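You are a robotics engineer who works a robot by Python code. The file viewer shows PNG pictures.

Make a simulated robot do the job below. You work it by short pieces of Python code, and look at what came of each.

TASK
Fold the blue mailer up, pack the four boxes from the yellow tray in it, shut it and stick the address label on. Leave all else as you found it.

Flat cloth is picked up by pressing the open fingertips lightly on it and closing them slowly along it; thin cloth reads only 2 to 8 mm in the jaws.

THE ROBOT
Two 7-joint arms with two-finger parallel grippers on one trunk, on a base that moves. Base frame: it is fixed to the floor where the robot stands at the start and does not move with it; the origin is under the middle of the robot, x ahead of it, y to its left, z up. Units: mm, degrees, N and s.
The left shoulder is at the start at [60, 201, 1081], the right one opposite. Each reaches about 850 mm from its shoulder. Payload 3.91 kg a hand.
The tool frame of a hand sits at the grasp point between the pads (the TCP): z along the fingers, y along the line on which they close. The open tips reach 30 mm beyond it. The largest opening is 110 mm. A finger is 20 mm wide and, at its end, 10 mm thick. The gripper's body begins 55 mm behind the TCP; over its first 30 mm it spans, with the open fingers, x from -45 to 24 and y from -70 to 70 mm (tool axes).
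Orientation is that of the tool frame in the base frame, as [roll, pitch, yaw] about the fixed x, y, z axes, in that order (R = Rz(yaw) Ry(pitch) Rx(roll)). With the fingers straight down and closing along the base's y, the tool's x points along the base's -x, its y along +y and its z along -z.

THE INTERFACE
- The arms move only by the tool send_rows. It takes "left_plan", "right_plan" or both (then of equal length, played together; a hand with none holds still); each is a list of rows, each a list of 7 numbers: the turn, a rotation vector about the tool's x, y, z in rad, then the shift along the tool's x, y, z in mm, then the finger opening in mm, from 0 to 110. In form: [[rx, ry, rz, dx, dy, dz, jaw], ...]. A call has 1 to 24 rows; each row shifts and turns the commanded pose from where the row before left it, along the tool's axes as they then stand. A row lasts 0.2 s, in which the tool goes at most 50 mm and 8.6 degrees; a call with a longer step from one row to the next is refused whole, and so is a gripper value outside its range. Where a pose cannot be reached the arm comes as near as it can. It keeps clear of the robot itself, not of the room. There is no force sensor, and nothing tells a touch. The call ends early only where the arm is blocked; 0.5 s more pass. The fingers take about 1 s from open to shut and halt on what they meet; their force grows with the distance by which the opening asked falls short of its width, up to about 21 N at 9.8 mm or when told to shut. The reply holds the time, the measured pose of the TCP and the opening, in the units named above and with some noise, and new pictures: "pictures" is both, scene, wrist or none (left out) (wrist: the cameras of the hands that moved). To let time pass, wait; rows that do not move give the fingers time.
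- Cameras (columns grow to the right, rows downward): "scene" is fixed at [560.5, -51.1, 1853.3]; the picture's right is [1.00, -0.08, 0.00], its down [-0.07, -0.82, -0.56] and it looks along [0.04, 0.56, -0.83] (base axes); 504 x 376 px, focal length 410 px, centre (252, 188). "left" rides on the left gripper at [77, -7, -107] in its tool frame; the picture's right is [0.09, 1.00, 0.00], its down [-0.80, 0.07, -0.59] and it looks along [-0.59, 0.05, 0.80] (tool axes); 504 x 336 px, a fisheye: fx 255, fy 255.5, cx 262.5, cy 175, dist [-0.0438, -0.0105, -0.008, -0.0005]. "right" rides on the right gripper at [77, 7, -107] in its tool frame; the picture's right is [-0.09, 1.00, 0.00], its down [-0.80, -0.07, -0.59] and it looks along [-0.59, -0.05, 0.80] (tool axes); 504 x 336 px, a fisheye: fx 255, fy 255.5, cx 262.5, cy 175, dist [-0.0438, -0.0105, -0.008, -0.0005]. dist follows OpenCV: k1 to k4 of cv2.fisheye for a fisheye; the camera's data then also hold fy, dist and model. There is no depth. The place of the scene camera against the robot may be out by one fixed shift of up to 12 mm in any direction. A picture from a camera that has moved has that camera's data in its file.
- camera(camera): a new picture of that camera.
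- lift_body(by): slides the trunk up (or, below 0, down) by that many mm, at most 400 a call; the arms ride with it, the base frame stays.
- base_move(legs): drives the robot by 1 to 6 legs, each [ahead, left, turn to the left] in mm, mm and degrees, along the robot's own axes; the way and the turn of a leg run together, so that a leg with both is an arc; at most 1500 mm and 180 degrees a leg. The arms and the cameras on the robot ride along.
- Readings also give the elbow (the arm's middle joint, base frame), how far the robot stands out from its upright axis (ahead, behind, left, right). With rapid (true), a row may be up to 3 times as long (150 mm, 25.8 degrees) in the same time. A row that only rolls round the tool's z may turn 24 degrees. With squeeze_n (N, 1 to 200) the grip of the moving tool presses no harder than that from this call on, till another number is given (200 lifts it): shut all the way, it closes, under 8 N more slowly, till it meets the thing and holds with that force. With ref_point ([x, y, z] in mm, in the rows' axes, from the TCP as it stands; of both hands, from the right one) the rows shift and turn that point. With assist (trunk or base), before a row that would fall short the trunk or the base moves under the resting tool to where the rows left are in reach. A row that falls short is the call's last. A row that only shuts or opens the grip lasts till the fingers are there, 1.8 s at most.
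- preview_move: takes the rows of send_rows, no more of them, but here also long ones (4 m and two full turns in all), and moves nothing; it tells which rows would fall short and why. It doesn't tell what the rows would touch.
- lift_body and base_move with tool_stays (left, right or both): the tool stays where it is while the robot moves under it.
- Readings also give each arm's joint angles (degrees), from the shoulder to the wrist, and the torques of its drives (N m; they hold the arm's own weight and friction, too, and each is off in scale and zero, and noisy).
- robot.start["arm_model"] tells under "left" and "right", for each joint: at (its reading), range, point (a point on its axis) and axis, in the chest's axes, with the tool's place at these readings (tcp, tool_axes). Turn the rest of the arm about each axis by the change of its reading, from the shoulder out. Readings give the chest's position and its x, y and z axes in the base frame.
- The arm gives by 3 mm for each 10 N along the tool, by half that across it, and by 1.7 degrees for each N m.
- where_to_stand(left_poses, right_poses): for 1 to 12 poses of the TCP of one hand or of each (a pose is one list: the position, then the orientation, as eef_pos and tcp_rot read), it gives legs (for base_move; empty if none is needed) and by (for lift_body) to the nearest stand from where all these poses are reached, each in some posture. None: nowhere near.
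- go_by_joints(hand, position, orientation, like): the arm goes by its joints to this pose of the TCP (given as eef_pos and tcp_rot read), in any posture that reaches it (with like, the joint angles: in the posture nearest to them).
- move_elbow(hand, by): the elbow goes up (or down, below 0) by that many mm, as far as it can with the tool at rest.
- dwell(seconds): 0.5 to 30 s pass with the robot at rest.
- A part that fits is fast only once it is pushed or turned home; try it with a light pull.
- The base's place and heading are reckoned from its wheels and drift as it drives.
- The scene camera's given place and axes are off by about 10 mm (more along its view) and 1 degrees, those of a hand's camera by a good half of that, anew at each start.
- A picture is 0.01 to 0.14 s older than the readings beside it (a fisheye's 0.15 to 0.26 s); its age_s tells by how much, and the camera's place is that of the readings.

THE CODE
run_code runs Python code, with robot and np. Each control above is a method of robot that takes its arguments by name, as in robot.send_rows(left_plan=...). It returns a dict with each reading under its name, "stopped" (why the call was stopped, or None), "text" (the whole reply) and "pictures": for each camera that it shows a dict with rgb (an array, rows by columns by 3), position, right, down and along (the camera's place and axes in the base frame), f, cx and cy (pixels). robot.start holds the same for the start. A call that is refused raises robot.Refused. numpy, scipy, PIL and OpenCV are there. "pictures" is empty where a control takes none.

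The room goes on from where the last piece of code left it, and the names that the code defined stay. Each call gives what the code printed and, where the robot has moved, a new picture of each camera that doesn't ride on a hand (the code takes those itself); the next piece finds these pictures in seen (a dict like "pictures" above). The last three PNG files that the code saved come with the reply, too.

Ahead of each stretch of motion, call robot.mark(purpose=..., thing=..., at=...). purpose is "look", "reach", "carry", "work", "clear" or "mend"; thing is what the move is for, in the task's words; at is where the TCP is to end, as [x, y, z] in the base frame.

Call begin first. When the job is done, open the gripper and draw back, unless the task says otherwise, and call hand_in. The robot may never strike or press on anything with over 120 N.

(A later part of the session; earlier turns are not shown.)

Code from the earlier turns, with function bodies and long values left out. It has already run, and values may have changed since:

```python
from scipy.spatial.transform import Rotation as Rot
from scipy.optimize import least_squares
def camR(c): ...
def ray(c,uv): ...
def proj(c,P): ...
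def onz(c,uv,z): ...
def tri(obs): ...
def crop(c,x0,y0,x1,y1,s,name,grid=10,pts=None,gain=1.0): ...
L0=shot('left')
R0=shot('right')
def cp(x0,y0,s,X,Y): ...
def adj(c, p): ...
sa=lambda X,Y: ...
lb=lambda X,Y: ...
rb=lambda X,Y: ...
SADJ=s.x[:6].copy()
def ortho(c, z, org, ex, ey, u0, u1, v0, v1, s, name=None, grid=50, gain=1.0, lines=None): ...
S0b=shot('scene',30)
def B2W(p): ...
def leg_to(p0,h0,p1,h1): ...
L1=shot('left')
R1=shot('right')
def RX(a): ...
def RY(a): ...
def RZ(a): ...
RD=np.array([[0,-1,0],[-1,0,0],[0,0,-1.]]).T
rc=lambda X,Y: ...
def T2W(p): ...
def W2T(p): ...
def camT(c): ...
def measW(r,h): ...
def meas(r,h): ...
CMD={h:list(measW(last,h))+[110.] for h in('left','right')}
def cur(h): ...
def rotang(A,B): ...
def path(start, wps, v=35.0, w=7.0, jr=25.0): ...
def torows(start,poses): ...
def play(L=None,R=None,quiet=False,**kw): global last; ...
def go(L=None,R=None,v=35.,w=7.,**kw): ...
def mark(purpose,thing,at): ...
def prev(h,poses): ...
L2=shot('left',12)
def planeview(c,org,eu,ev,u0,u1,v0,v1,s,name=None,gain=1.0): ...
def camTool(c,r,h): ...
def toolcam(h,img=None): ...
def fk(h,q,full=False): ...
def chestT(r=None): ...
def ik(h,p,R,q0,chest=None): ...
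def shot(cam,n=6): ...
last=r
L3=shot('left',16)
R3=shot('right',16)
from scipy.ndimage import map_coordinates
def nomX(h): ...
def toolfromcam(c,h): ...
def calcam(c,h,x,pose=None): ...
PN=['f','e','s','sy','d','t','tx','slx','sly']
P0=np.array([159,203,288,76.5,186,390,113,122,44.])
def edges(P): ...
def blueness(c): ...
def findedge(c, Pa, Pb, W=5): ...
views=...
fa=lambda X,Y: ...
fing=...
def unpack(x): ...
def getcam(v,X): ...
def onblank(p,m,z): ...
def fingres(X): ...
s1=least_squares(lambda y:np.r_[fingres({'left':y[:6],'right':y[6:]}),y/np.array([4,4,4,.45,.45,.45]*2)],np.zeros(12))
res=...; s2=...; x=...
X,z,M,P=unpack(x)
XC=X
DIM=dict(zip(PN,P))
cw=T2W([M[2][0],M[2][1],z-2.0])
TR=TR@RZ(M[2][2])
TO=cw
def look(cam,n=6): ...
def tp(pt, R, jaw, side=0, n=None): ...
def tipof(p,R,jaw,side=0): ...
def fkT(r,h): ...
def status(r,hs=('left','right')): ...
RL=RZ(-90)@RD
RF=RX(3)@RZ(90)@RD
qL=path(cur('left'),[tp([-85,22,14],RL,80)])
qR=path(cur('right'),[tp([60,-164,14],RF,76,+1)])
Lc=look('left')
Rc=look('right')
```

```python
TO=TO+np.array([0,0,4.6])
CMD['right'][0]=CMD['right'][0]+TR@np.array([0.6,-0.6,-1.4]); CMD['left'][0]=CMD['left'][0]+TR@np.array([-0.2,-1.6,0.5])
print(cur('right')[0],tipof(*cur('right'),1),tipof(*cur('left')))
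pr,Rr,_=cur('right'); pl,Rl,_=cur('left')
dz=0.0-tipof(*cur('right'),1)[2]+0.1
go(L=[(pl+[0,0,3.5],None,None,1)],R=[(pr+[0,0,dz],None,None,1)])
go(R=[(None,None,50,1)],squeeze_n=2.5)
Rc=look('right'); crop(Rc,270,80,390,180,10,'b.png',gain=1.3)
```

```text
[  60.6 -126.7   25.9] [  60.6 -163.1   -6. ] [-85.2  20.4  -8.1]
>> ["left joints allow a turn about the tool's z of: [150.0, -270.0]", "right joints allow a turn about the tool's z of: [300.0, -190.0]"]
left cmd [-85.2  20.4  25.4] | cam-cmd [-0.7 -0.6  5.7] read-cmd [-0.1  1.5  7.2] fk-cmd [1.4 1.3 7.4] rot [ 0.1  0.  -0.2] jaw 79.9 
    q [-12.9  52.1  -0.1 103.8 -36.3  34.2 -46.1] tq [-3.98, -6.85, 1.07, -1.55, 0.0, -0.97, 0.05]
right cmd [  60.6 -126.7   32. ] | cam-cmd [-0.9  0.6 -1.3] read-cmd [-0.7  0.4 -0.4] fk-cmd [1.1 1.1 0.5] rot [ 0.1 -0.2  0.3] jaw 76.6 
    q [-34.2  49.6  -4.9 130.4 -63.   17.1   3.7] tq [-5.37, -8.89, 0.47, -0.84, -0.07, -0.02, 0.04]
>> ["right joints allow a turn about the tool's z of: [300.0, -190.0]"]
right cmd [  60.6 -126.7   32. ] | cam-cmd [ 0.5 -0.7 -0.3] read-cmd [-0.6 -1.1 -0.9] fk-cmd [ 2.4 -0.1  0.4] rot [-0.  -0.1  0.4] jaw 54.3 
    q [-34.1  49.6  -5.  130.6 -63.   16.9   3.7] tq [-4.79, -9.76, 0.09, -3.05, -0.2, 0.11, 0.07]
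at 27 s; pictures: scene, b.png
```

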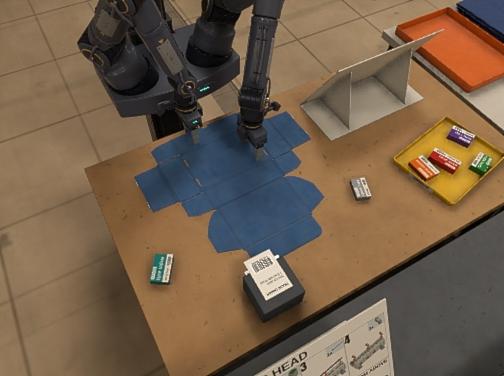

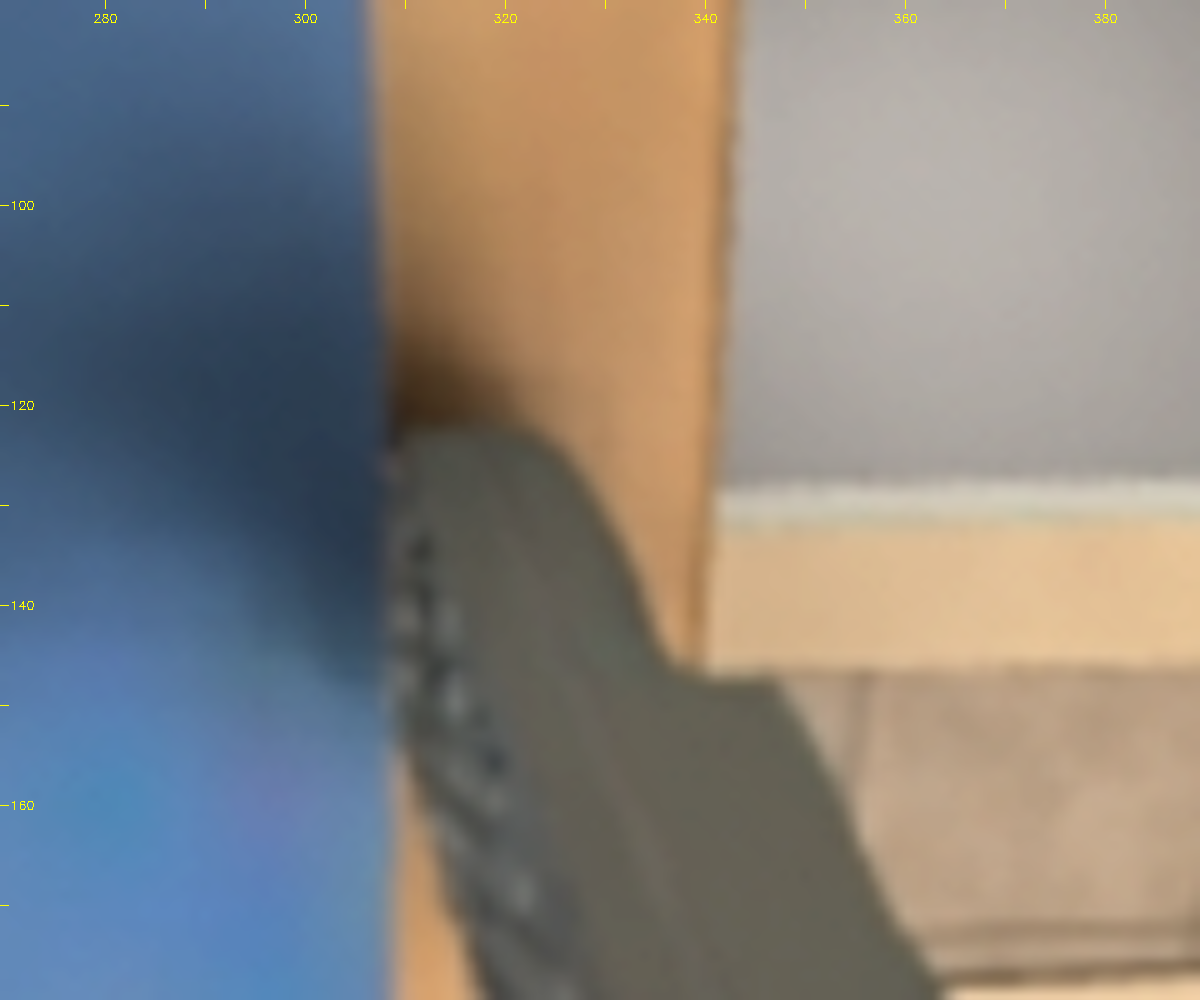

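```python
p0,R0_,_=cur('right')
def arcw(ths,jaw=48): return [(p0+np.array([0,76*(1-np.cos(np.radians(t))),76*np.sin(np.radians(t))]),R0_,jaw) for t in ths]
mark('work','blue mailer front wall',arcw([28])[0][0])
play(R=arcw([2,6,12,20,28]))
Rc=look('right',3); crop(Rc,100,0,420,230,4,'a.png',grid=20,gain=1.3)
Sc=look('scene',3); crop(Sc,120,95,335,270,6,'b.png',gain=1.4)
```

```text
>> ["right joints allow a turn about the tool's z of: [290.0, -180.0]"]
right cmd [  60.6 -117.8   67.7] | cam-cmd [-0.6  1.4  0.5] read-cmd [0.2 0.4 2.3] fk-cmd [1.1 1.7 1.7] rot [0.1 0.1 0.4] jaw 46.3 
    q [-27.8  42.1   3.6 129.6 -54.4  26.5  -6.5] tq [-5.12, -8.09, 0.93, -1.98, -0.05, 0.0, 0.06]
at 29 s; pictures: scene, a.png, b.png
```

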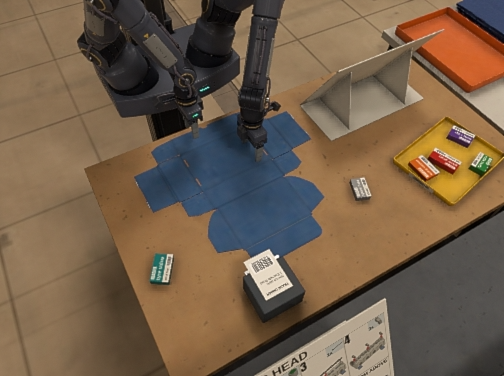

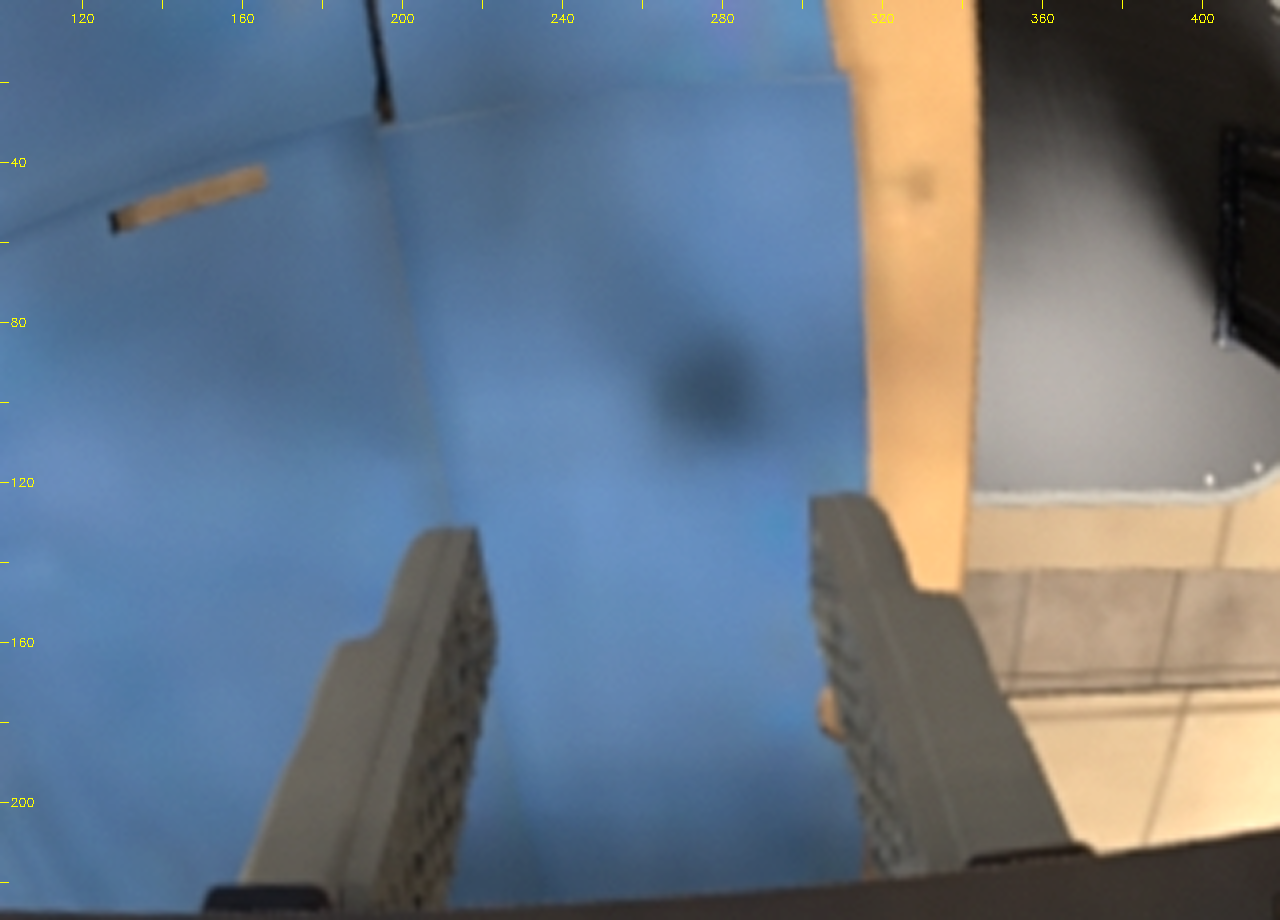

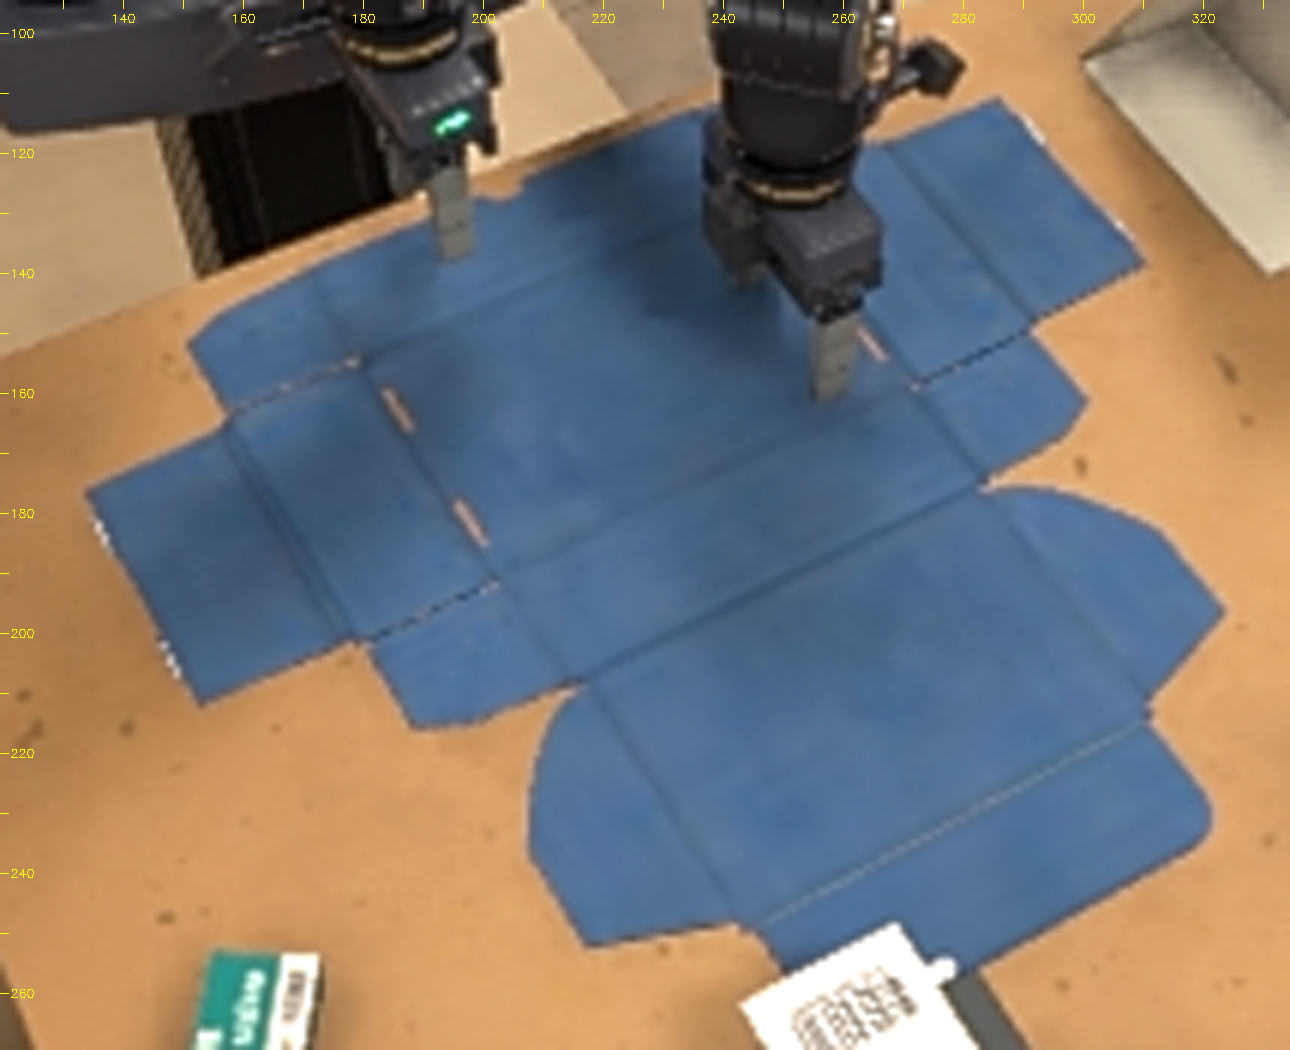

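```python
L4=shot('left',10); R4=shot('right',10); S4=shot('scene',10)
views=views[:8]+[('L4',L4,'left',3),('R4',R4,'right',3),('S4',S4,'scene',3)]
for v in views: v[1]['_b']=blueness(v[1])
ZB=2.4
def unpack(x): return {'left':x[0:6],'right':x[6:12],'scene':x[12:18]},x[18:30].reshape(4,3),x[30:39],x[39:].reshape(-1,3)
def getcam(v,X,d=0):
    c=camT(adj(v[1],X['scene']) if v[2]=='scene' else calcam(v[1],v[2],X[v[2]])); c['position']=c['position']+d; return c
def slotpts(c,m,P,z):
    sl=[]
    for gx in(1,-1):
        for gy in(1,-1):
            U,V=np.meshgrid(np.arange(-9,9.1,.5),np.arange(-25,25.1,.5)); Q=onblank(np.c_[U.ravel()+P[7]*gx,V.ravel()+P[8]*gy],m,z); uv=proj(c,Q)
            if uv.min()<0 or uv[:,0].max()>503 or uv[:,1].max()>(225 if c.get('model') else 375): continue
            w=map_coordinates(c['_b'],[uv[:,1],uv[:,0]],order=1).reshape(U.shape); med=np.median(w); k=np.clip(med-w-25,0,None)
            if med>35 and k.max()>20 and (k[0].max()+k[-1].max()+k[:,0].max()+k[:,-1].max())<8:
                k=np.minimum(k,k.max()*0.6); sl.append((gx,gy,proj(c,(Q*k.reshape(-1,1)).sum(0)/k.sum())))
    return sl
x=np.r_[XC['left'],XC['right'],XC['scene'],np.zeros(9),[3,3.5,2.3],np.array([DIM[k] for k in PN])*0.99,np.zeros(3*len(views))]
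x[18:21]=[0,1,-0.6]; x[21:24]=[3.5,-1.5,-.3]
for it in range(5):
    X,M,P,D=unpack(x); E=edges(P); ob=[]
    for v,d in zip(views,D):
        c=getcam(v,X,d); m=M[v[3]]; oo=[]
        for j,e in enumerate(E):
            uv=findedge(c,onblank(e[:2],m,ZB)[0],onblank(e[:2]+e[2:],m,ZB)[0],W=(9 if it<2 else 5) if v[2]!='scene' else 3.5)
            if uv is not None: oo.append((j,uv))
        ob.append((oo,slotpts(c,m,P,ZB)))
    def res(x,verbose=False):
        X,M,P,D=unpack(x); E=edges(P); r=[a*0.6 for a in fingres(X)]
        for v,(oo,sl),d in zip(views,ob,D):
            c=getcam(v,X,d); m=M[v[3]]; rr=[]
            if oo:
                J=[j for j,_ in oo]; Q=onz(c,[uv for _,uv in oo],ZB-0.7); q=(Q[:,:2]-m[:2])@RZ(m[2])[:2,:2]
                sc=np.linalg.norm(proj(c,onblank(E[J,:2]+E[J,2:],m,ZB))-proj(c,onblank(E[J,:2],m,ZB)),axis=1)
                rr+=list(((q-E[J,:2])*E[J,2:]).sum(1)*sc/1.0)
            for gx,gy,uv in sl: rr+=list((proj(c,onblank([P[7]*gx,P[8]*gy],m,ZB-0.7)[0])-uv)/0.5)
            if verbose: print(v[0],len(oo),len(sl),np.round(np.std(rr),2) if rr else None,d)
            r+=rr+list(d/(1.0 if v[2]!='scene' else 0.01))
        r+=list(x[:12]/np.array([4,4,5,.5,.5,.5]*2))+list(x[12:18]/np.array([15,15,15,.8,.8,.8]))+list((P-P0)/8)+list((M[0]-M[1])/[15,15,1.5])+list((M[1]-M[2])/[4,4,.5])
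        return np.array(r)
    s2=least_squares(res,x,loss='soft_l1'); x=s2.x
res(x,True); X,M,P,D=unpack(x); np.set_printoptions(precision=2); print(X,M,P,np.round(fingres(X),1)); np.set_printoptions(precision=1)
XC=X; DIM=dict(zip(PN,P)); PD=P.copy(); BM=M[3].copy()
Lc=look('left'); Sc=look('scene',10)
ortho(Lc,ZB,BM[:2],RZ(BM[2])[:,0],RZ(BM[2])[:,1],-170,-20,-100,110,5,'b.png',10,1.3);
ortho(Sc,ZB,BM[:2],RZ(BM[2])[:,0],RZ(BM[2])[:,1],-320,320,-190,420,2.2,'a.png',20,1.5);
```

```text
L0 23 0 0.3 [ 0.5 -0.  -0.1]
R0 32 0 0.23 [-0.6  0.   0.4]
L1 47 0 0.18 [-0.2  0.5  0.1]
R1 49 4 0.28 [-0.5 -0.2 -0.2]
L2 42 0 0.19 [ 0.7 -0.   0.2]
L3 35 4 0.46 [ 0.9 -0.7  1.9]
R3 40 3 0.15 [-0.4  0.7  0.2]
S 83 0 0.12 [-0. -0.  0.]
L4 10 2 0.24 [-0.3 -0.2  0.2]
R4 18 2 0.23 [0.1 0.  0.8]
S4 67 0 0.11 [ 0.  0. -0.]
{'left': array([-2.31, -1.53,  4.17,  0.12, -0.05,  1.06]), 'right': array([-5.31, -1.43,  6.2 , -0.62,  0.13,  0.  ]), 'scene': array([ 10.03,   5.6 , -10.67,   0.02,  -1.03,   0.18])} [[ 3.45  0.82 -0.51]
 [ 1.56 -3.47 -0.14]
 [ 0.29 -0.4   0.24]
 [ 0.48  3.5   1.41]] [157.63 201.28 285.86  76.53 183.92 386.14 112.06 121.22  42.73] [ 2.1 -1.4  1.2  0.6 -1.2 -2.3 -2.1  1.8  2.1 -1.4  2.1  0.6 -1.9 -1.3 -3.   0.8  1.5 -1.3  0.3  0.8]
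at 29 s; pictures: b.png, a.png
```

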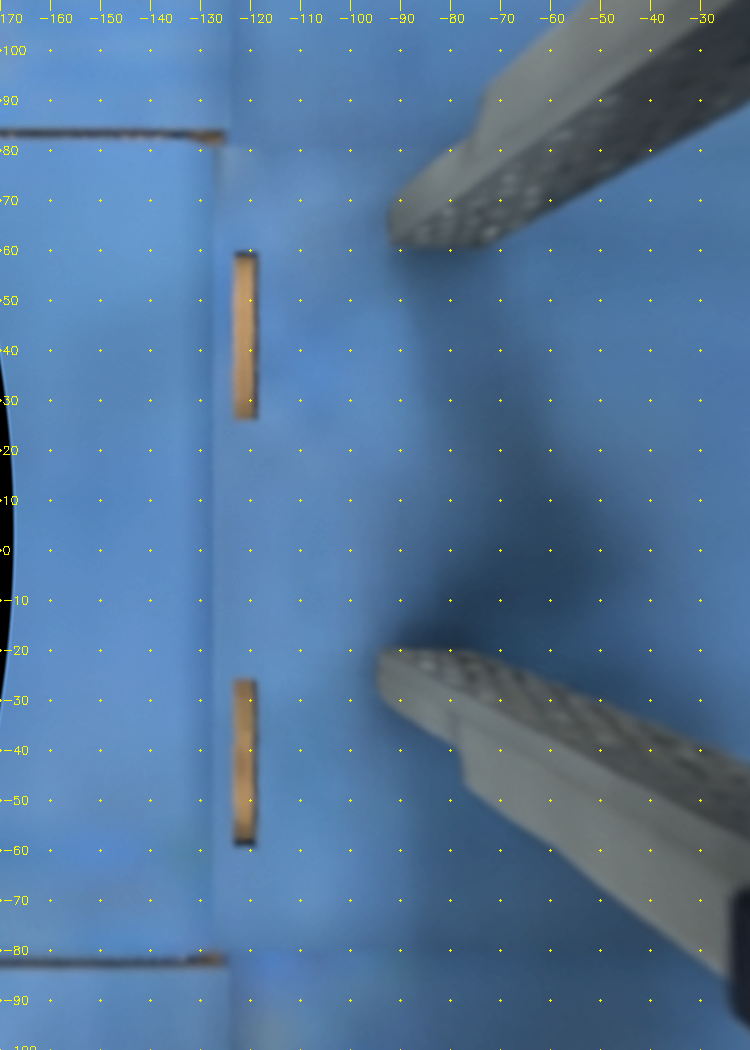

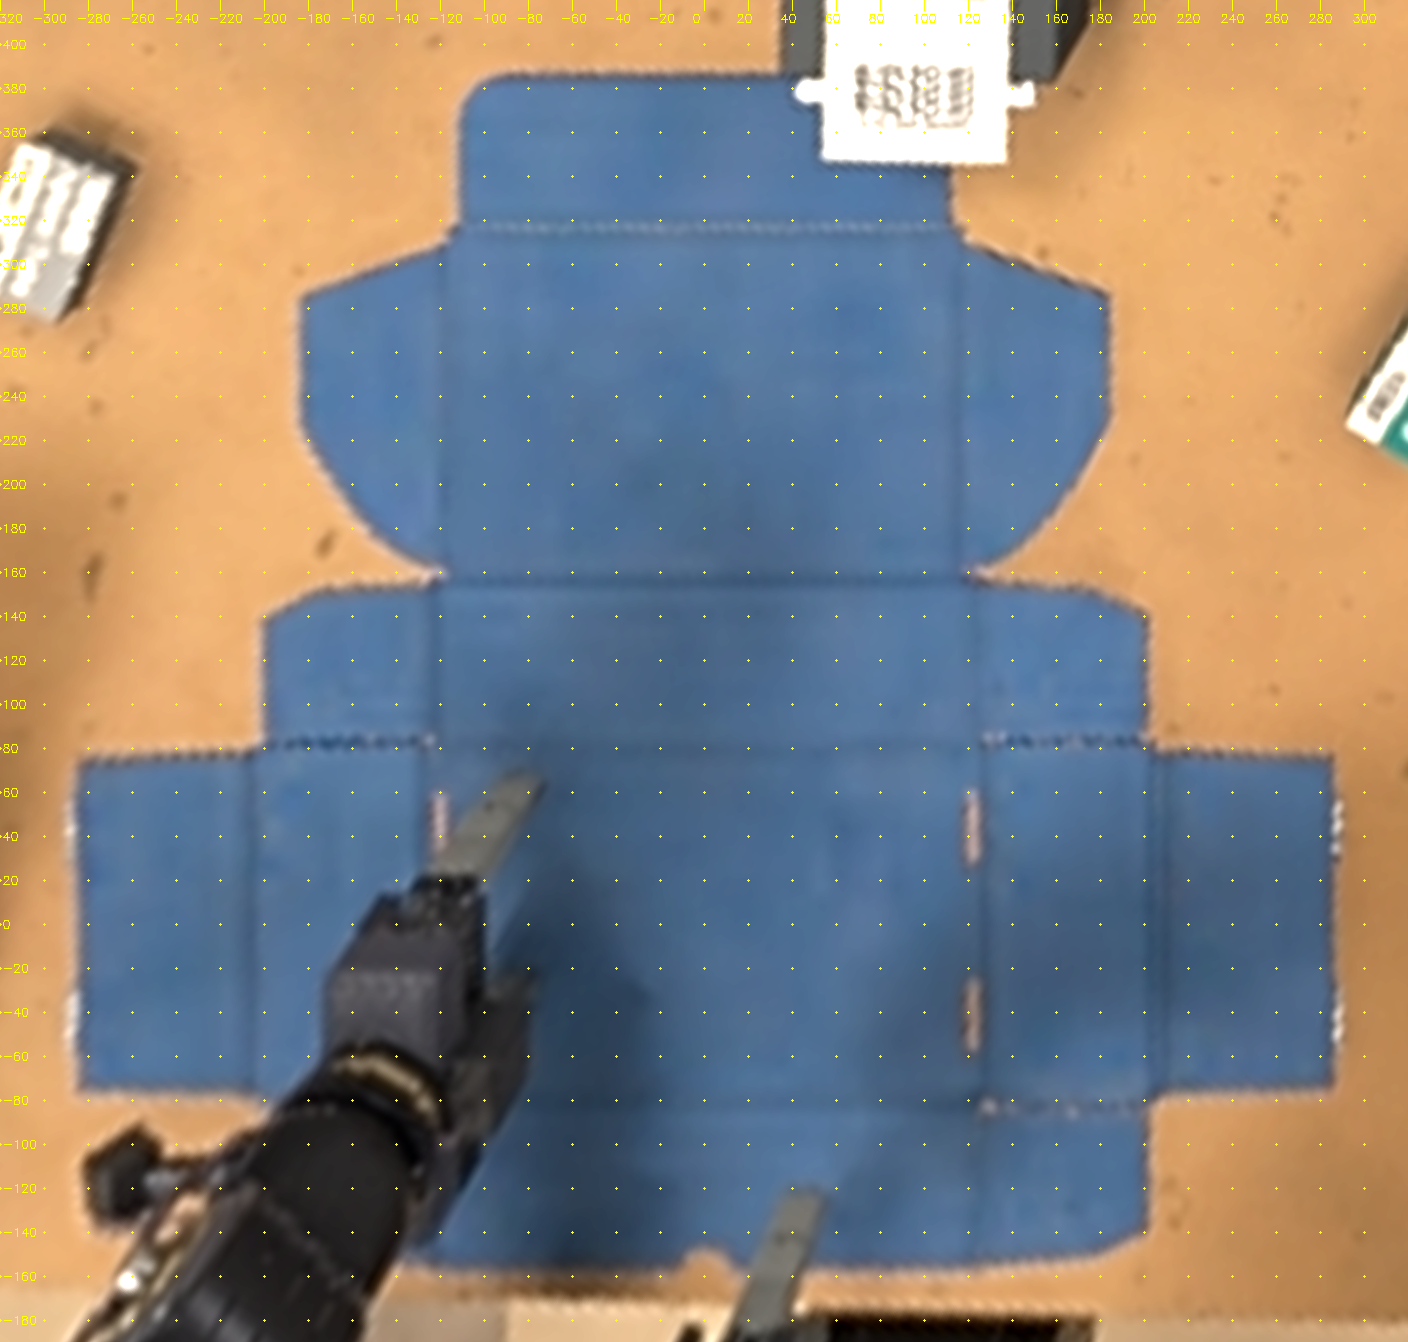

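```python
def resync(r,keep=()):
    global last
    last=r
    for h in('left','right'):
        if h in keep: continue
        p,R=meas(r,h); c=robot.camera(camera=h)['pictures'][h]; P_,R_=toolfromcam(c,h); f,Rf=fkT(r,h)
        p=(p+W2T(P_)+2*(f-FKB[h]))/4; R=Rot.from_matrix([R,TR.T@R_,Rf]).mean().as_matrix()
        CMD[h]=[T2W(p),TR@R,CMD[h][2]]
FKB={'left':np.array([0.9,0.0,0.4]),'right':np.array([1.0,0.3,0.6])}
mark('work','blue mailer',cur('left')[0]+[0,-45,0])
r=robot.base_move(legs=[[-110,0,0]],tool_stays='left'); print(r['text'])
resync(r,keep=('left',)); status(r); print(W2T(r['chest position']))
```

```text
time: 31.3
left_eef_pos: [653.1, 814.1, 833.7]
left_tcp_rot: [180.0, 0.2, 25.1]
left_gripper_width: 79.4
left_joint angles: [-7.0, 62.2, 4.9, 76.9, -32.4, 49.2, -58.3]
left_joint torques: [-3.54, -9.96, 0.59, -0.86, -0.01, 0.09, 0.05]
left_elbow: [679.4, 1050.8, 1242.1]
right_eef_pos: [414.1, 977.2, 869.4]
right_tcp_rot: [-177.1, 0.0, -154.6]
right_gripper_width: 47.2
right_joint angles: [-27.6, 42.2, 3.7, 129.6, -54.3, 26.5, -6.7]
right_joint torques: [-4.92, -8.58, 1.03, -2.07, -0.03, 0.05, -0.01]
right_elbow: [275.1, 954.8, 1353.6]
trunk travel left (down, up): [-525.0, 65.0]
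robot x, y, heading: [330.1, 1276.6, -64.0]
stands out: [613.0, 287.0, 289.0, 296.0]
chest position: [327.5, 1273.8, 1081.3]
chest axes: [[0.4381, -0.8989, -0.0008], [0.8989, 0.4381, 0.0001], [0.0003, -0.0007, 1.0]]
left cmd [-85.2  20.4  25.4] | cam-cmd [-1.  -1.5  6. ] read-cmd [0.1 0.7 7.3] fk-cmd [-0.2 -0.1  7.7] rot [ 0.  -0.1 -0.1] jaw 79.4 
    q [ -7.   62.2   4.9  76.9 -32.4  49.2 -58.3] tq [-3.54, -9.96, 0.59, -0.86, -0.01, 0.09, 0.05]
right cmd [  61.4 -229.4   68.4] | cam-cmd [ 0.4  0.1 -0.4] read-cmd [0.8 1.5 0.1] fk-cmd [ 0.4 -0.5  0.8] rot [-0.  -0.1 -0.1] jaw 47.2 
    q [-27.6  42.2   3.7 129.6 -54.3  26.5  -6.7] tq [-4.92, -8.58, 1.03, -2.07, -0.03, 0.05, -0.01]
[  14.8 -533.2  280.3]
at 31 s; pictures: scene
```

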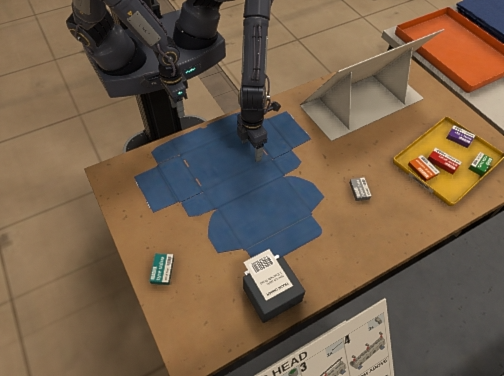

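```python
def fitblank(cams,m0,sel=None,verbose=True):
    m=np.array(m0,float); E=edges(PD)
    if sel is not None: E=E[[sel(e) for e in E]]
    for c in cams: c['_b']=blueness(c)
    for it in range(4):
        ob=[]
        for c in cams:
            for e in E:
                uv=findedge(c,onblank(e[:2],m,ZB)[0],onblank(e[:2]+e[2:],m,ZB)[0],W=(8 if c.get('model') else 3.5))
                if uv is not None: ob.append((onz(c,uv,ZB-.7)[0,:2],e,1.0 if c.get('model') else 0.7))
            for gx,gy,uv in slotpts(c,m,PD,ZB):
                Q=onz(c,uv,ZB-.7)[0,:2]; ob+=[(Q,np.array([PD[7]*gx,PD[8]*gy,1,0]),2),(Q,np.array([PD[7]*gx,PD[8]*gy,0,1]),2)]
        f=lambda m:np.array([w*(((Q-m[:2])@RZ(m[2])[:2,:2]-e[:2])@e[2:]) for Q,e,w in ob])
        if len(ob)<4: print('too few'); return m
        s_=least_squares(f,m,loss='soft_l1'); m=s_.x
    if verbose: print('blank',m.round(2),len(ob),np.std(s_.fun).round(2))
    return m
pl,Rl,jl=cur('left'); c0=np.r_[BM[:2],0]
pl2=RZ(-1.4)@(pl-c0)+c0+[0,-45,2.0]
RF=RX(30)@RZ(90)@RD
qL=path(cur('left'),[(pl2,RZ(-1.4)@Rl,jl,4)]); qR=path(cur('right'),[tp([60,-218,22],RF,80,+1,4)])
prev('right',qR+path(qR[-1],[tp([60,-190,-25],RF,80,+1,2)]))
mark('work','blue mailer',pl2)
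play(qL,qR)
Sc=look('scene',6); Lc=look('left'); Rc=look('right')
for cs in([Sc],[Lc],[Rc]): fitblank(cs,[0.5,-41.5,0])
ortho(Rc,ZB,(0,0),(1,0,0),(0,1,0),-80,220,-260,-60,4,'a.png',20,1.3);
```

```text
right preview: every row is in reach
>> ["left joints allow a turn about the tool's z of: [130.0, -280.0]", "right joints allow a turn about the tool's z of: [150.0, -290.0]"]
left cmd [-84.8 -22.5  27.4] | cam-cmd [-1.   1.2  5.6] read-cmd [-0.6  1.4  6.9] fk-cmd [0.3 0.3 7.5] rot [ 0.  -0.2 -0.3] jaw 80.0 
    q [ -8.4  57.3   3.8  88.3 -34.1  43.5 -55.1] tq [-6.02, -15.53, 2.49, -3.8, 0.02, 0.09, -0.04]
right cmd [  60.  -198.4   68. ] | cam-cmd [-0.6  1.4 -1. ] read-cmd [-0.1  0.3 -0.6] fk-cmd [ 1.8 -0.4  0.3] rot [-0.2  0.1  0. ] jaw 80.2 
    q [ -48.9   48.9  -12.   138.4 -123.5   30.4   72.4] tq [-4.11, -8.63, -0.06, -1.16, -0.01, 0.57, -0.05]
too few
too few
blank [-0.6 -1.2  1.7] 40 1.29
at 33 s; pictures: scene, a.png
```

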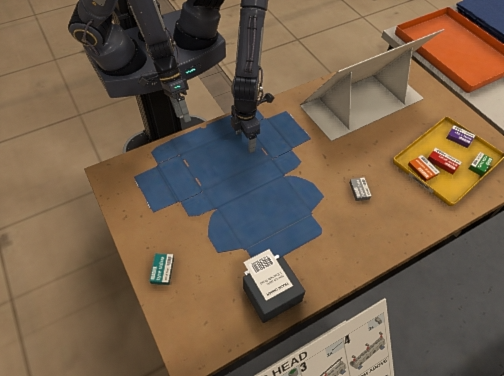

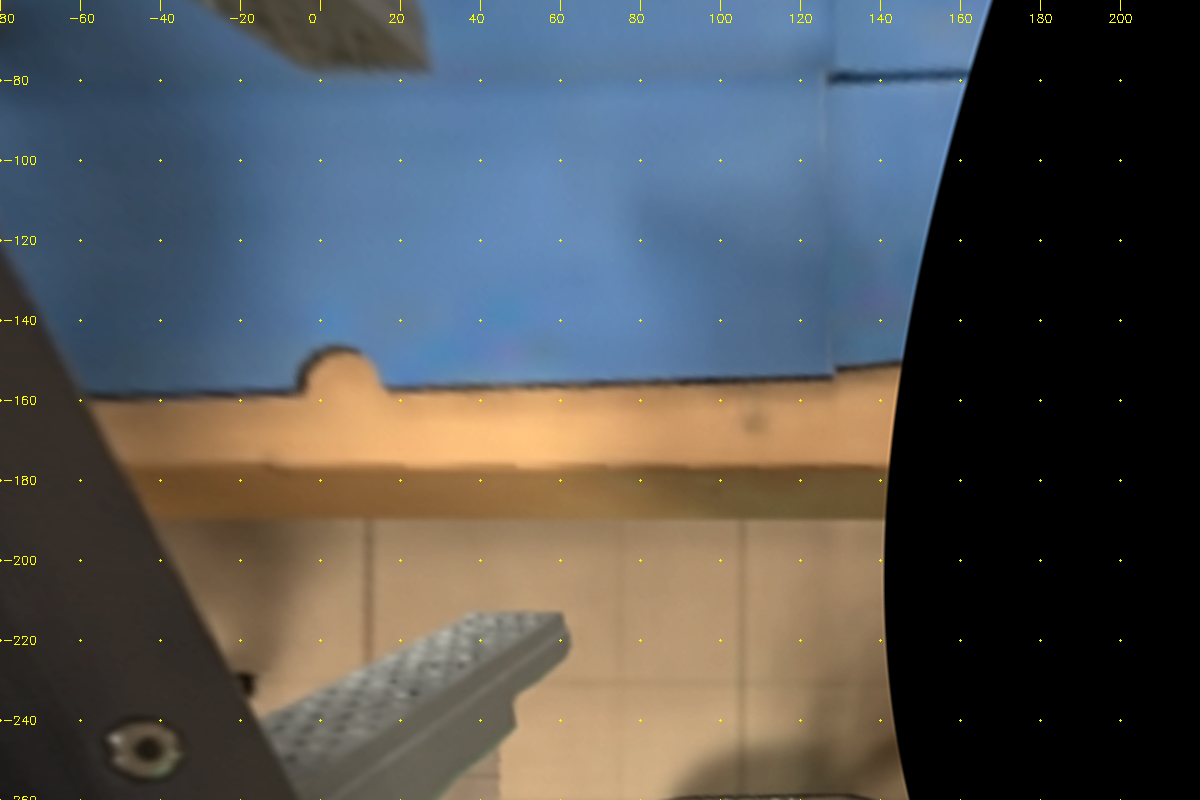

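```python
SCT={k:v for k,v in Sc.items() if k not in('rgb','_b')}   # scene camera, fixed in T
def look(cam,n=6):
    c=shot(cam,n)
    if cam=='scene': c=dict(SCT,rgb=c['rgb'])
    else:
        P_,R_=toolfromcam(c,cam); c=camT(calcam(c,cam,XC[cam])); c['tp']=W2T(P_); c['tR']=TR.T@R_
    return c
ms=fitblank([Sc],BM); ml=fitblank([Lc],BM+[0,-4,0]); mr=fitblank([Rc],BM+[0,-4,0])
ortho(Lc,ZB,(0,0),(1,0,0),(0,1,0),-170,20,-190,110,4,'a.png',10,1.3);
```

```text
blank [0.7 2.6 1.6] 67 0.31
blank [-1.2  2.3  2.1] 15 0.69
blank [-0.6 -1.2  1.7] 40 1.3
at 33 s; pictures: a.png
```

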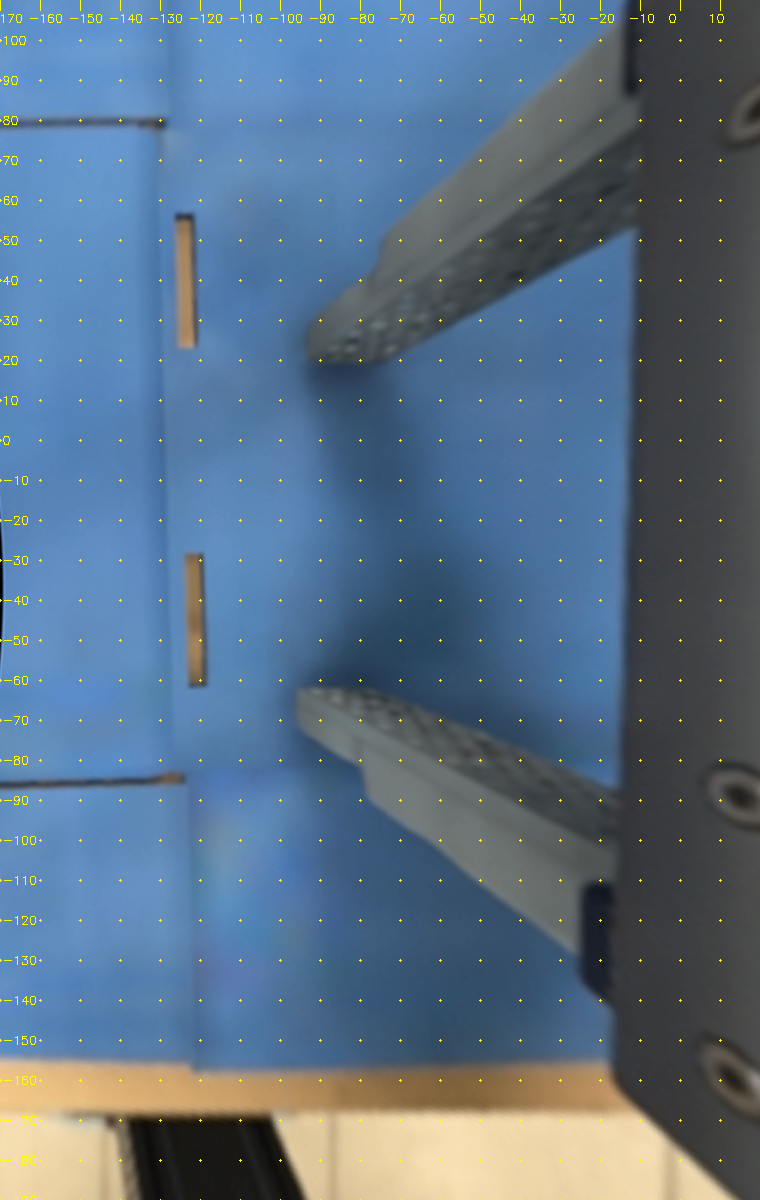

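```python
def est(h,c=None,r=None):
    r=r or last
    p,R=meas(r,h); c=c or robot.camera(camera=h)['pictures'][h]; P_,R_=toolfromcam(c,h); f,Rf=fkT(r,h)
    return (p+W2T(P_)+np.array([0.4,0.3,0.6])+2*(f-FKB[h]))/4, Rot.from_matrix([R,TR.T@R_,Rf]).mean().as_matrix()
def look(cam,n=6):
    c=shot(cam,n)
    if cam=='scene': return dict(SCT,rgb=c['rgb'])
    p,R=est(cam,c); c=calcam(c,cam,XC[cam],(p-np.array([0.4,0.3,0.6]),R)); c['tp']=p; c['tR']=R
    return c
def status(r,hs=('left','right')):
    for h in hs:
        pc,Rc_,j=cur(h); p,R=est(h,None,r)
        print(h,'cmd',pc,'err',p-pc,'rot',np.degrees(Rot.from_matrix(R@Rc_.T).as_rotvec()),'jaw',r[h+'_gripper_width'],'q',np.array(r[h+'_joint angles']).round().astype(int),'tq',r[h+'_joint torques'])
CMD['left'][0]=CMD['left'][0]+np.array([0,0,6.9])
RLa=RZ(1.7)@RL
a=tp([-84.5,22,6],RLa,80,0,2); b=tp([-84.5,22,-3.5],RLa,80,0,1); c0=np.array([0,2.3,0])
c=(RZ(-1.7)@(b[0]-c0)+c0+[0,-45,0],RL,80,4)
mark('mend','blue mailer',c[0])
go(L=[a,b,(None,None,None,1),c])
Sc=look('scene',6); Lc=look('left'); Rc=look('right')
for cs in([Sc],[Lc],[Rc]): fitblank(cs,[0,-42.5,0])
ortho(Rc,ZB,(0,0),(1,0,0),(0,1,0),-80,220,-260,-60,4,'a.png',20,1.3);
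```

```text
>> ["left joints allow a turn about the tool's z of: [140.0, -280.0]"]
left cmd [-83.9 -20.5  26.5] err [-0.2  2.9  5.6] rot [ 0.1 -0.1  0. ] jaw 79.0 q [ -9  58   3  87 -34  44 -54] tq [-4.52, -9.22, 1.51, -0.12, 0.43, 0.36, 0.05]
too few
too few
blank [  0.4 -12.    2.4] 39 0.86
at 35 s; pictures: scene, a.png
```

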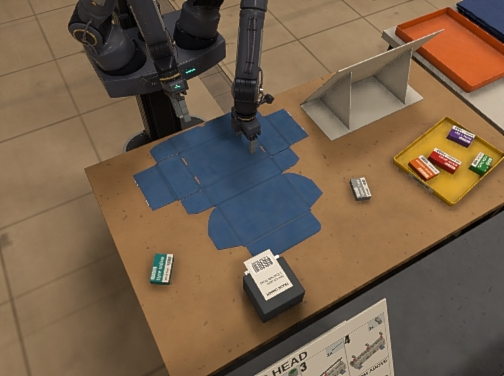

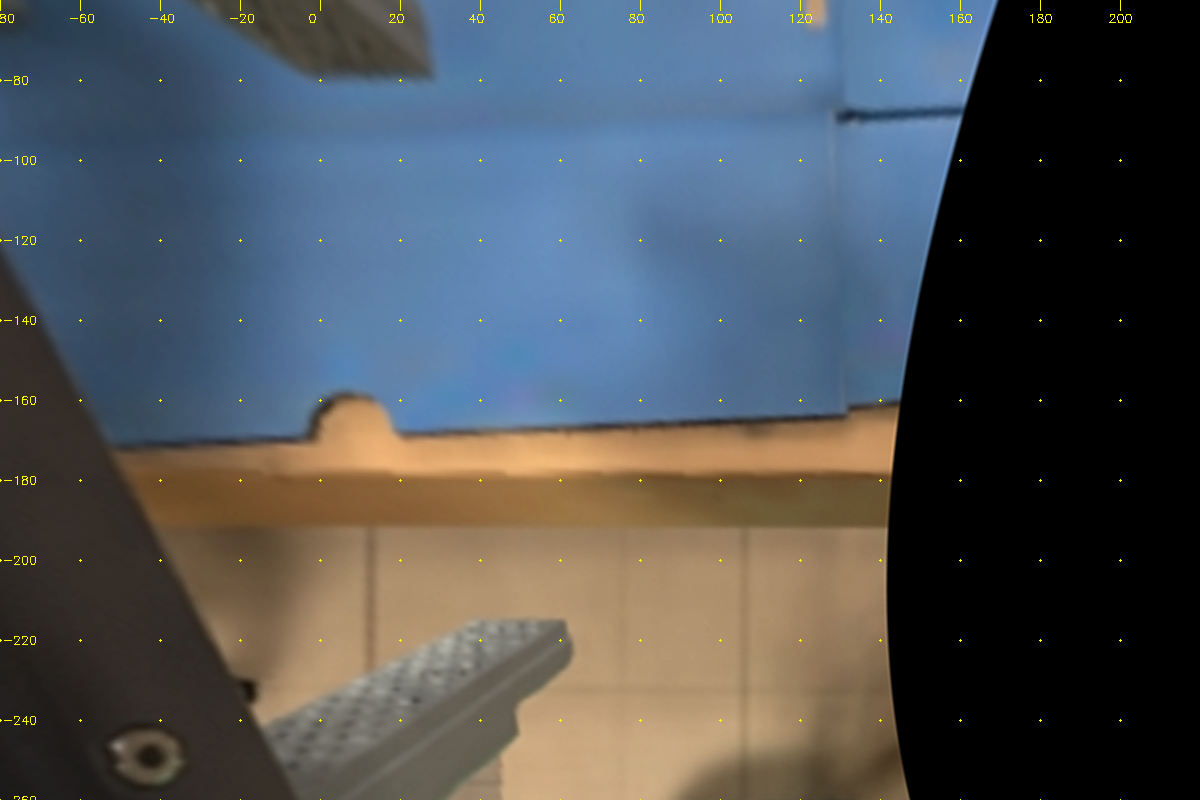

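```python
ms=fitblank([Sc],[0,-8,2.3]); ml=fitblank([Lc],[0,-8,2.3]); mr=fitblank([Rc],[0,-10,2.3])
ortho(Sc,ZB,(0,0),(1,0,0),(0,1,0),-420,420,-200,420,1.8,'a.png',20,1.5);
def jac(h,q):
    P_,R_,pts=fk(h,q,True); J=np.zeros((6,7))
    for i in range(7):
        d=np.zeros(7); d[i]=0.01; P2,R2=fk(h,q+d); J[:3,i]=(P2-P_)/np.radians(.01)/1000; J[3:,i]=Rot.from_matrix(R2@R_.T).as_rotvec()/np.radians(.01)
    cR=chestT()[1]; J[:3]=cR@J[:3]; J[3:]=cR@J[3:]; return J
J=jac('left',np.array(last['left_joint angles'],float)); dt=np.array(last['left_joint torques'])-np.array([-6.02,-15.53,2.49,-3.8,0.02,0.09,-0.04])
w=1/np.array([.6,.6,.3,.6,.05,.05,.05]); np.set_printoptions(precision=2); print(np.linalg.lstsq(J.T*w[:,None],dt*w,rcond=None)[0]); np.set_printoptions(precision=1)
```

```text
blank [ 1.1 -7.7  2.5] 61 0.26
blank [ -1.  -11.3   2.5] 14 0.81
blank [  0.4 -12.    2.4] 39 0.86
[  0.72  -4.04 -12.46   0.32  -0.1    0.09]
at 35 s; pictures: a.png
```

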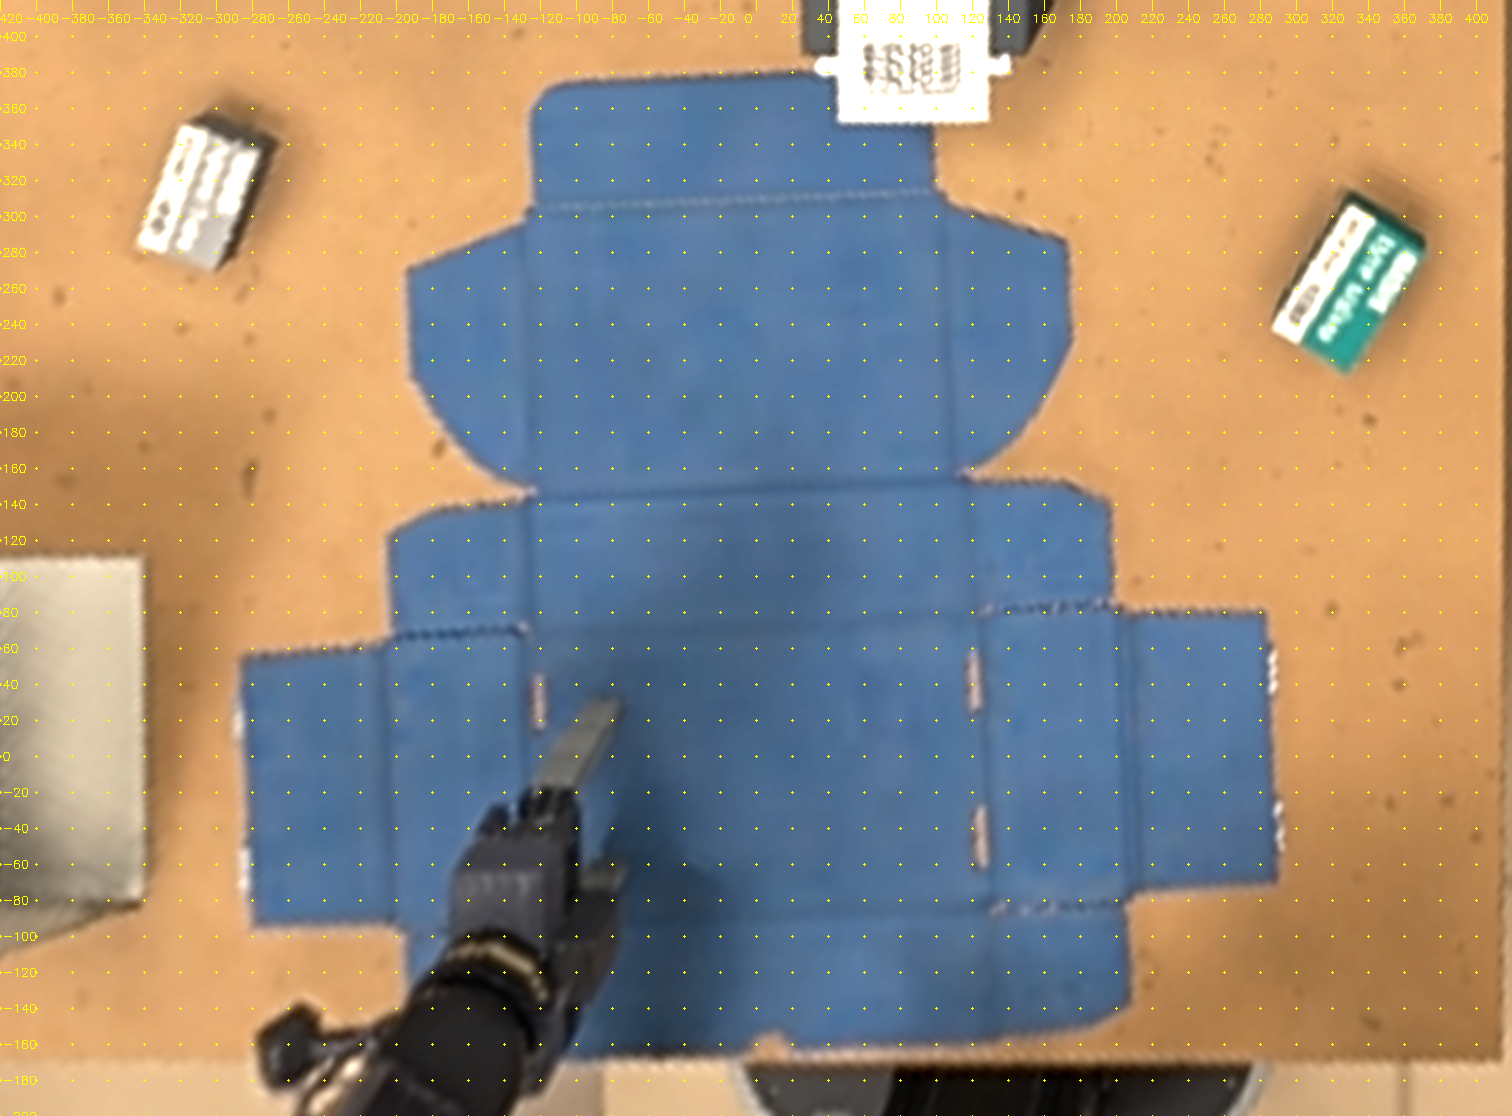

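```python
TO=TO+TR@np.array([-1.4,-3.9,0])
def onm(m,p): p=np.array(p,float); return RZ(m[2])@p+np.array([m[0],m[1],0])
m=ms; m2=np.array([0,-44,0.])
RLp=RX(-4)@RZ(-90)@RD; RRp=RX(-4)@RZ(90)@RD
def hook(sg,Rb,side):
    Ra=RZ(m[2])@Rb
    return [tp(onm(m,[164*sg,159,22]),Ra,70,side),tp(onm(m,[164*sg,159,-0.3]),Ra,70,side,2),(None,None,None,1),tp(onm(m2,[164*sg,153,-0.3]),Rb,70,side,4)]
wl=hook(-1,RLp,+1); wr=hook(1,RRp,-1)
qR=path(cur('right'),[tp([100,-60,45],RX(12)@RZ(90)@RD,75,-1),wr[0]],v=42)
n=len(qR); qL=path(cur('left'),[(cur('left')[0]+[0,0,22],None,None,2),wl[0]+(n-2,)])
prev('left',qL+path(qL[-1],wl[1:])); prev('right',qR+path(qR[-1],wr[1:]))
mark('reach','blue mailer',wr[1][0])
play(qL,qR)
Lc=look('left',4); Rc=look('right',4)
ml=fitblank([Lc],m); mr=fitblank([Rc],m)
ortho(Rc,ZB,(0,0),(1,0,0),(0,1,0),60,260,60,240,4,'a.png',20,1.3);
ortho(Lc,ZB,(0,0),(1,0,0),(0,1,0),-260,-60,60,240,4,'b.png',20,1.3);
```

```text
left preview: every row is in reach
right preview: every row is in reach
>> ["left joints allow a turn about the tool's z of: [100.0, -270.0]", "right joints allow a turn about the tool's z of: [90.0, -260.0]"]
left cmd [-168.2  111.3   54.4] err [-0.4  0.4 -0. ] rot [ 0.1 -0.3 -0.1] jaw 70.2 q [  1  70   7  47 -28  70 -75] tq [-7.12, -18.92, 1.82, -4.99, -0.03, 0.02, -0.02]
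right cmd [159.5 125.4  54.4] err [ 0.1  2.1 -0.8] rot [-0.1 -0.  -0.2] jaw 70.8 q [ -21   84  -63   41 -135  -77   78] tq [-9.56, -16.29, -2.42, -4.57, -0.04, -0.05, 0.02]
blank [ 0.9 -4.3  2.5] 41 0.6
blank [ 2.7 -5.2  2.5] 30 0.64
at 38 s; pictures: scene, a.png, b.png
```

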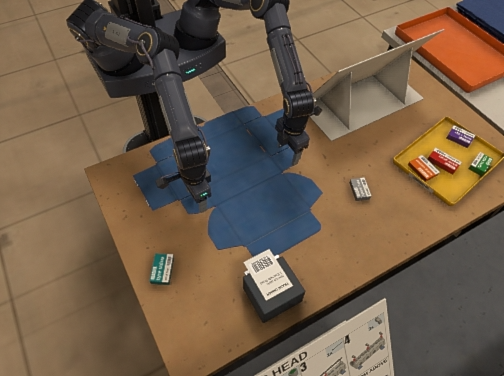

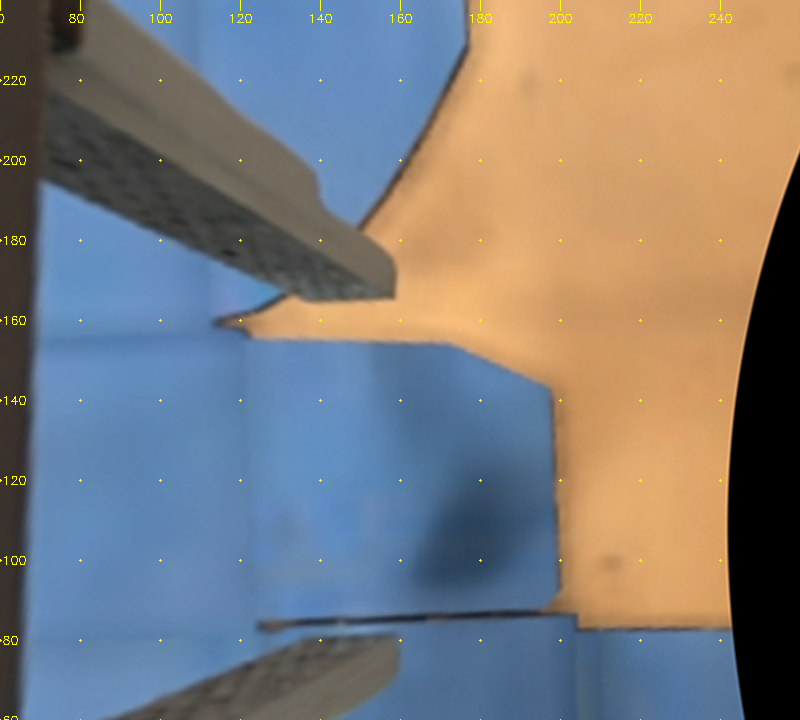

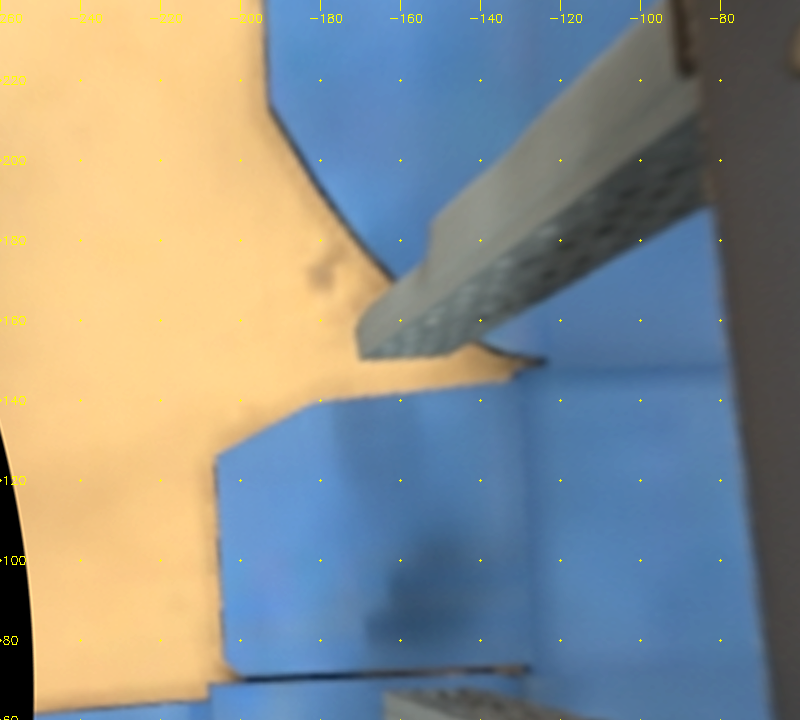

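```python
def sh(w,d): return (w[0]+np.array(d),)+tuple(w[1:])
wl2=[sh(wl[1],[0,2.5,-0.6]),wl[2],sh(wl[3],[0,0,-0.4])]; wr2=[sh(wr[1],[0,0,-0.3]),wr[2],sh(wr[3],[0,-1,-0.1])]
mark('work','blue mailer',wr2[-1][0])
go(L=wl2,R=wr2)
Sc=look('scene',4); Lc=look('left',4); Rc=look('right',4)
ms=fitblank([Sc],m2); ml=fitblank([Lc],m2); mr=fitblank([Rc],m2)
```

```text
>> ["left joints allow a turn about the tool's z of: [110.0, -280.0]", "right joints allow a turn about the tool's z of: [100.0, -260.0]"]
left cmd [-164.    76.2   31.7] err [-0.9  1.8  0.7] rot [ 0.3 -0.2 -0.1] jaw 70.3 q [  2  66   6  60 -30  62 -73] tq [-6.24, -15.97, 2.1, -3.27, 0.21, 0.39, -0.02]
right cmd [164.   75.2  32. ] err [0.4 0.6 0.1] rot [ 0.3  0.2 -0.1] jaw 71.1 q [ -29   82  -62   62 -133  -66   72] tq [-7.75, -13.17, -2.62, -2.99, -0.18, -0.79, 0.07]
blank [ -0.8 -46.8  -0.1] 32 0.16
blank [ -1.8 -45.5   0.1] 37 1.0
blank [  1.  -44.9  -0.1] 23 0.86
at 40 s; pictures: scene
```

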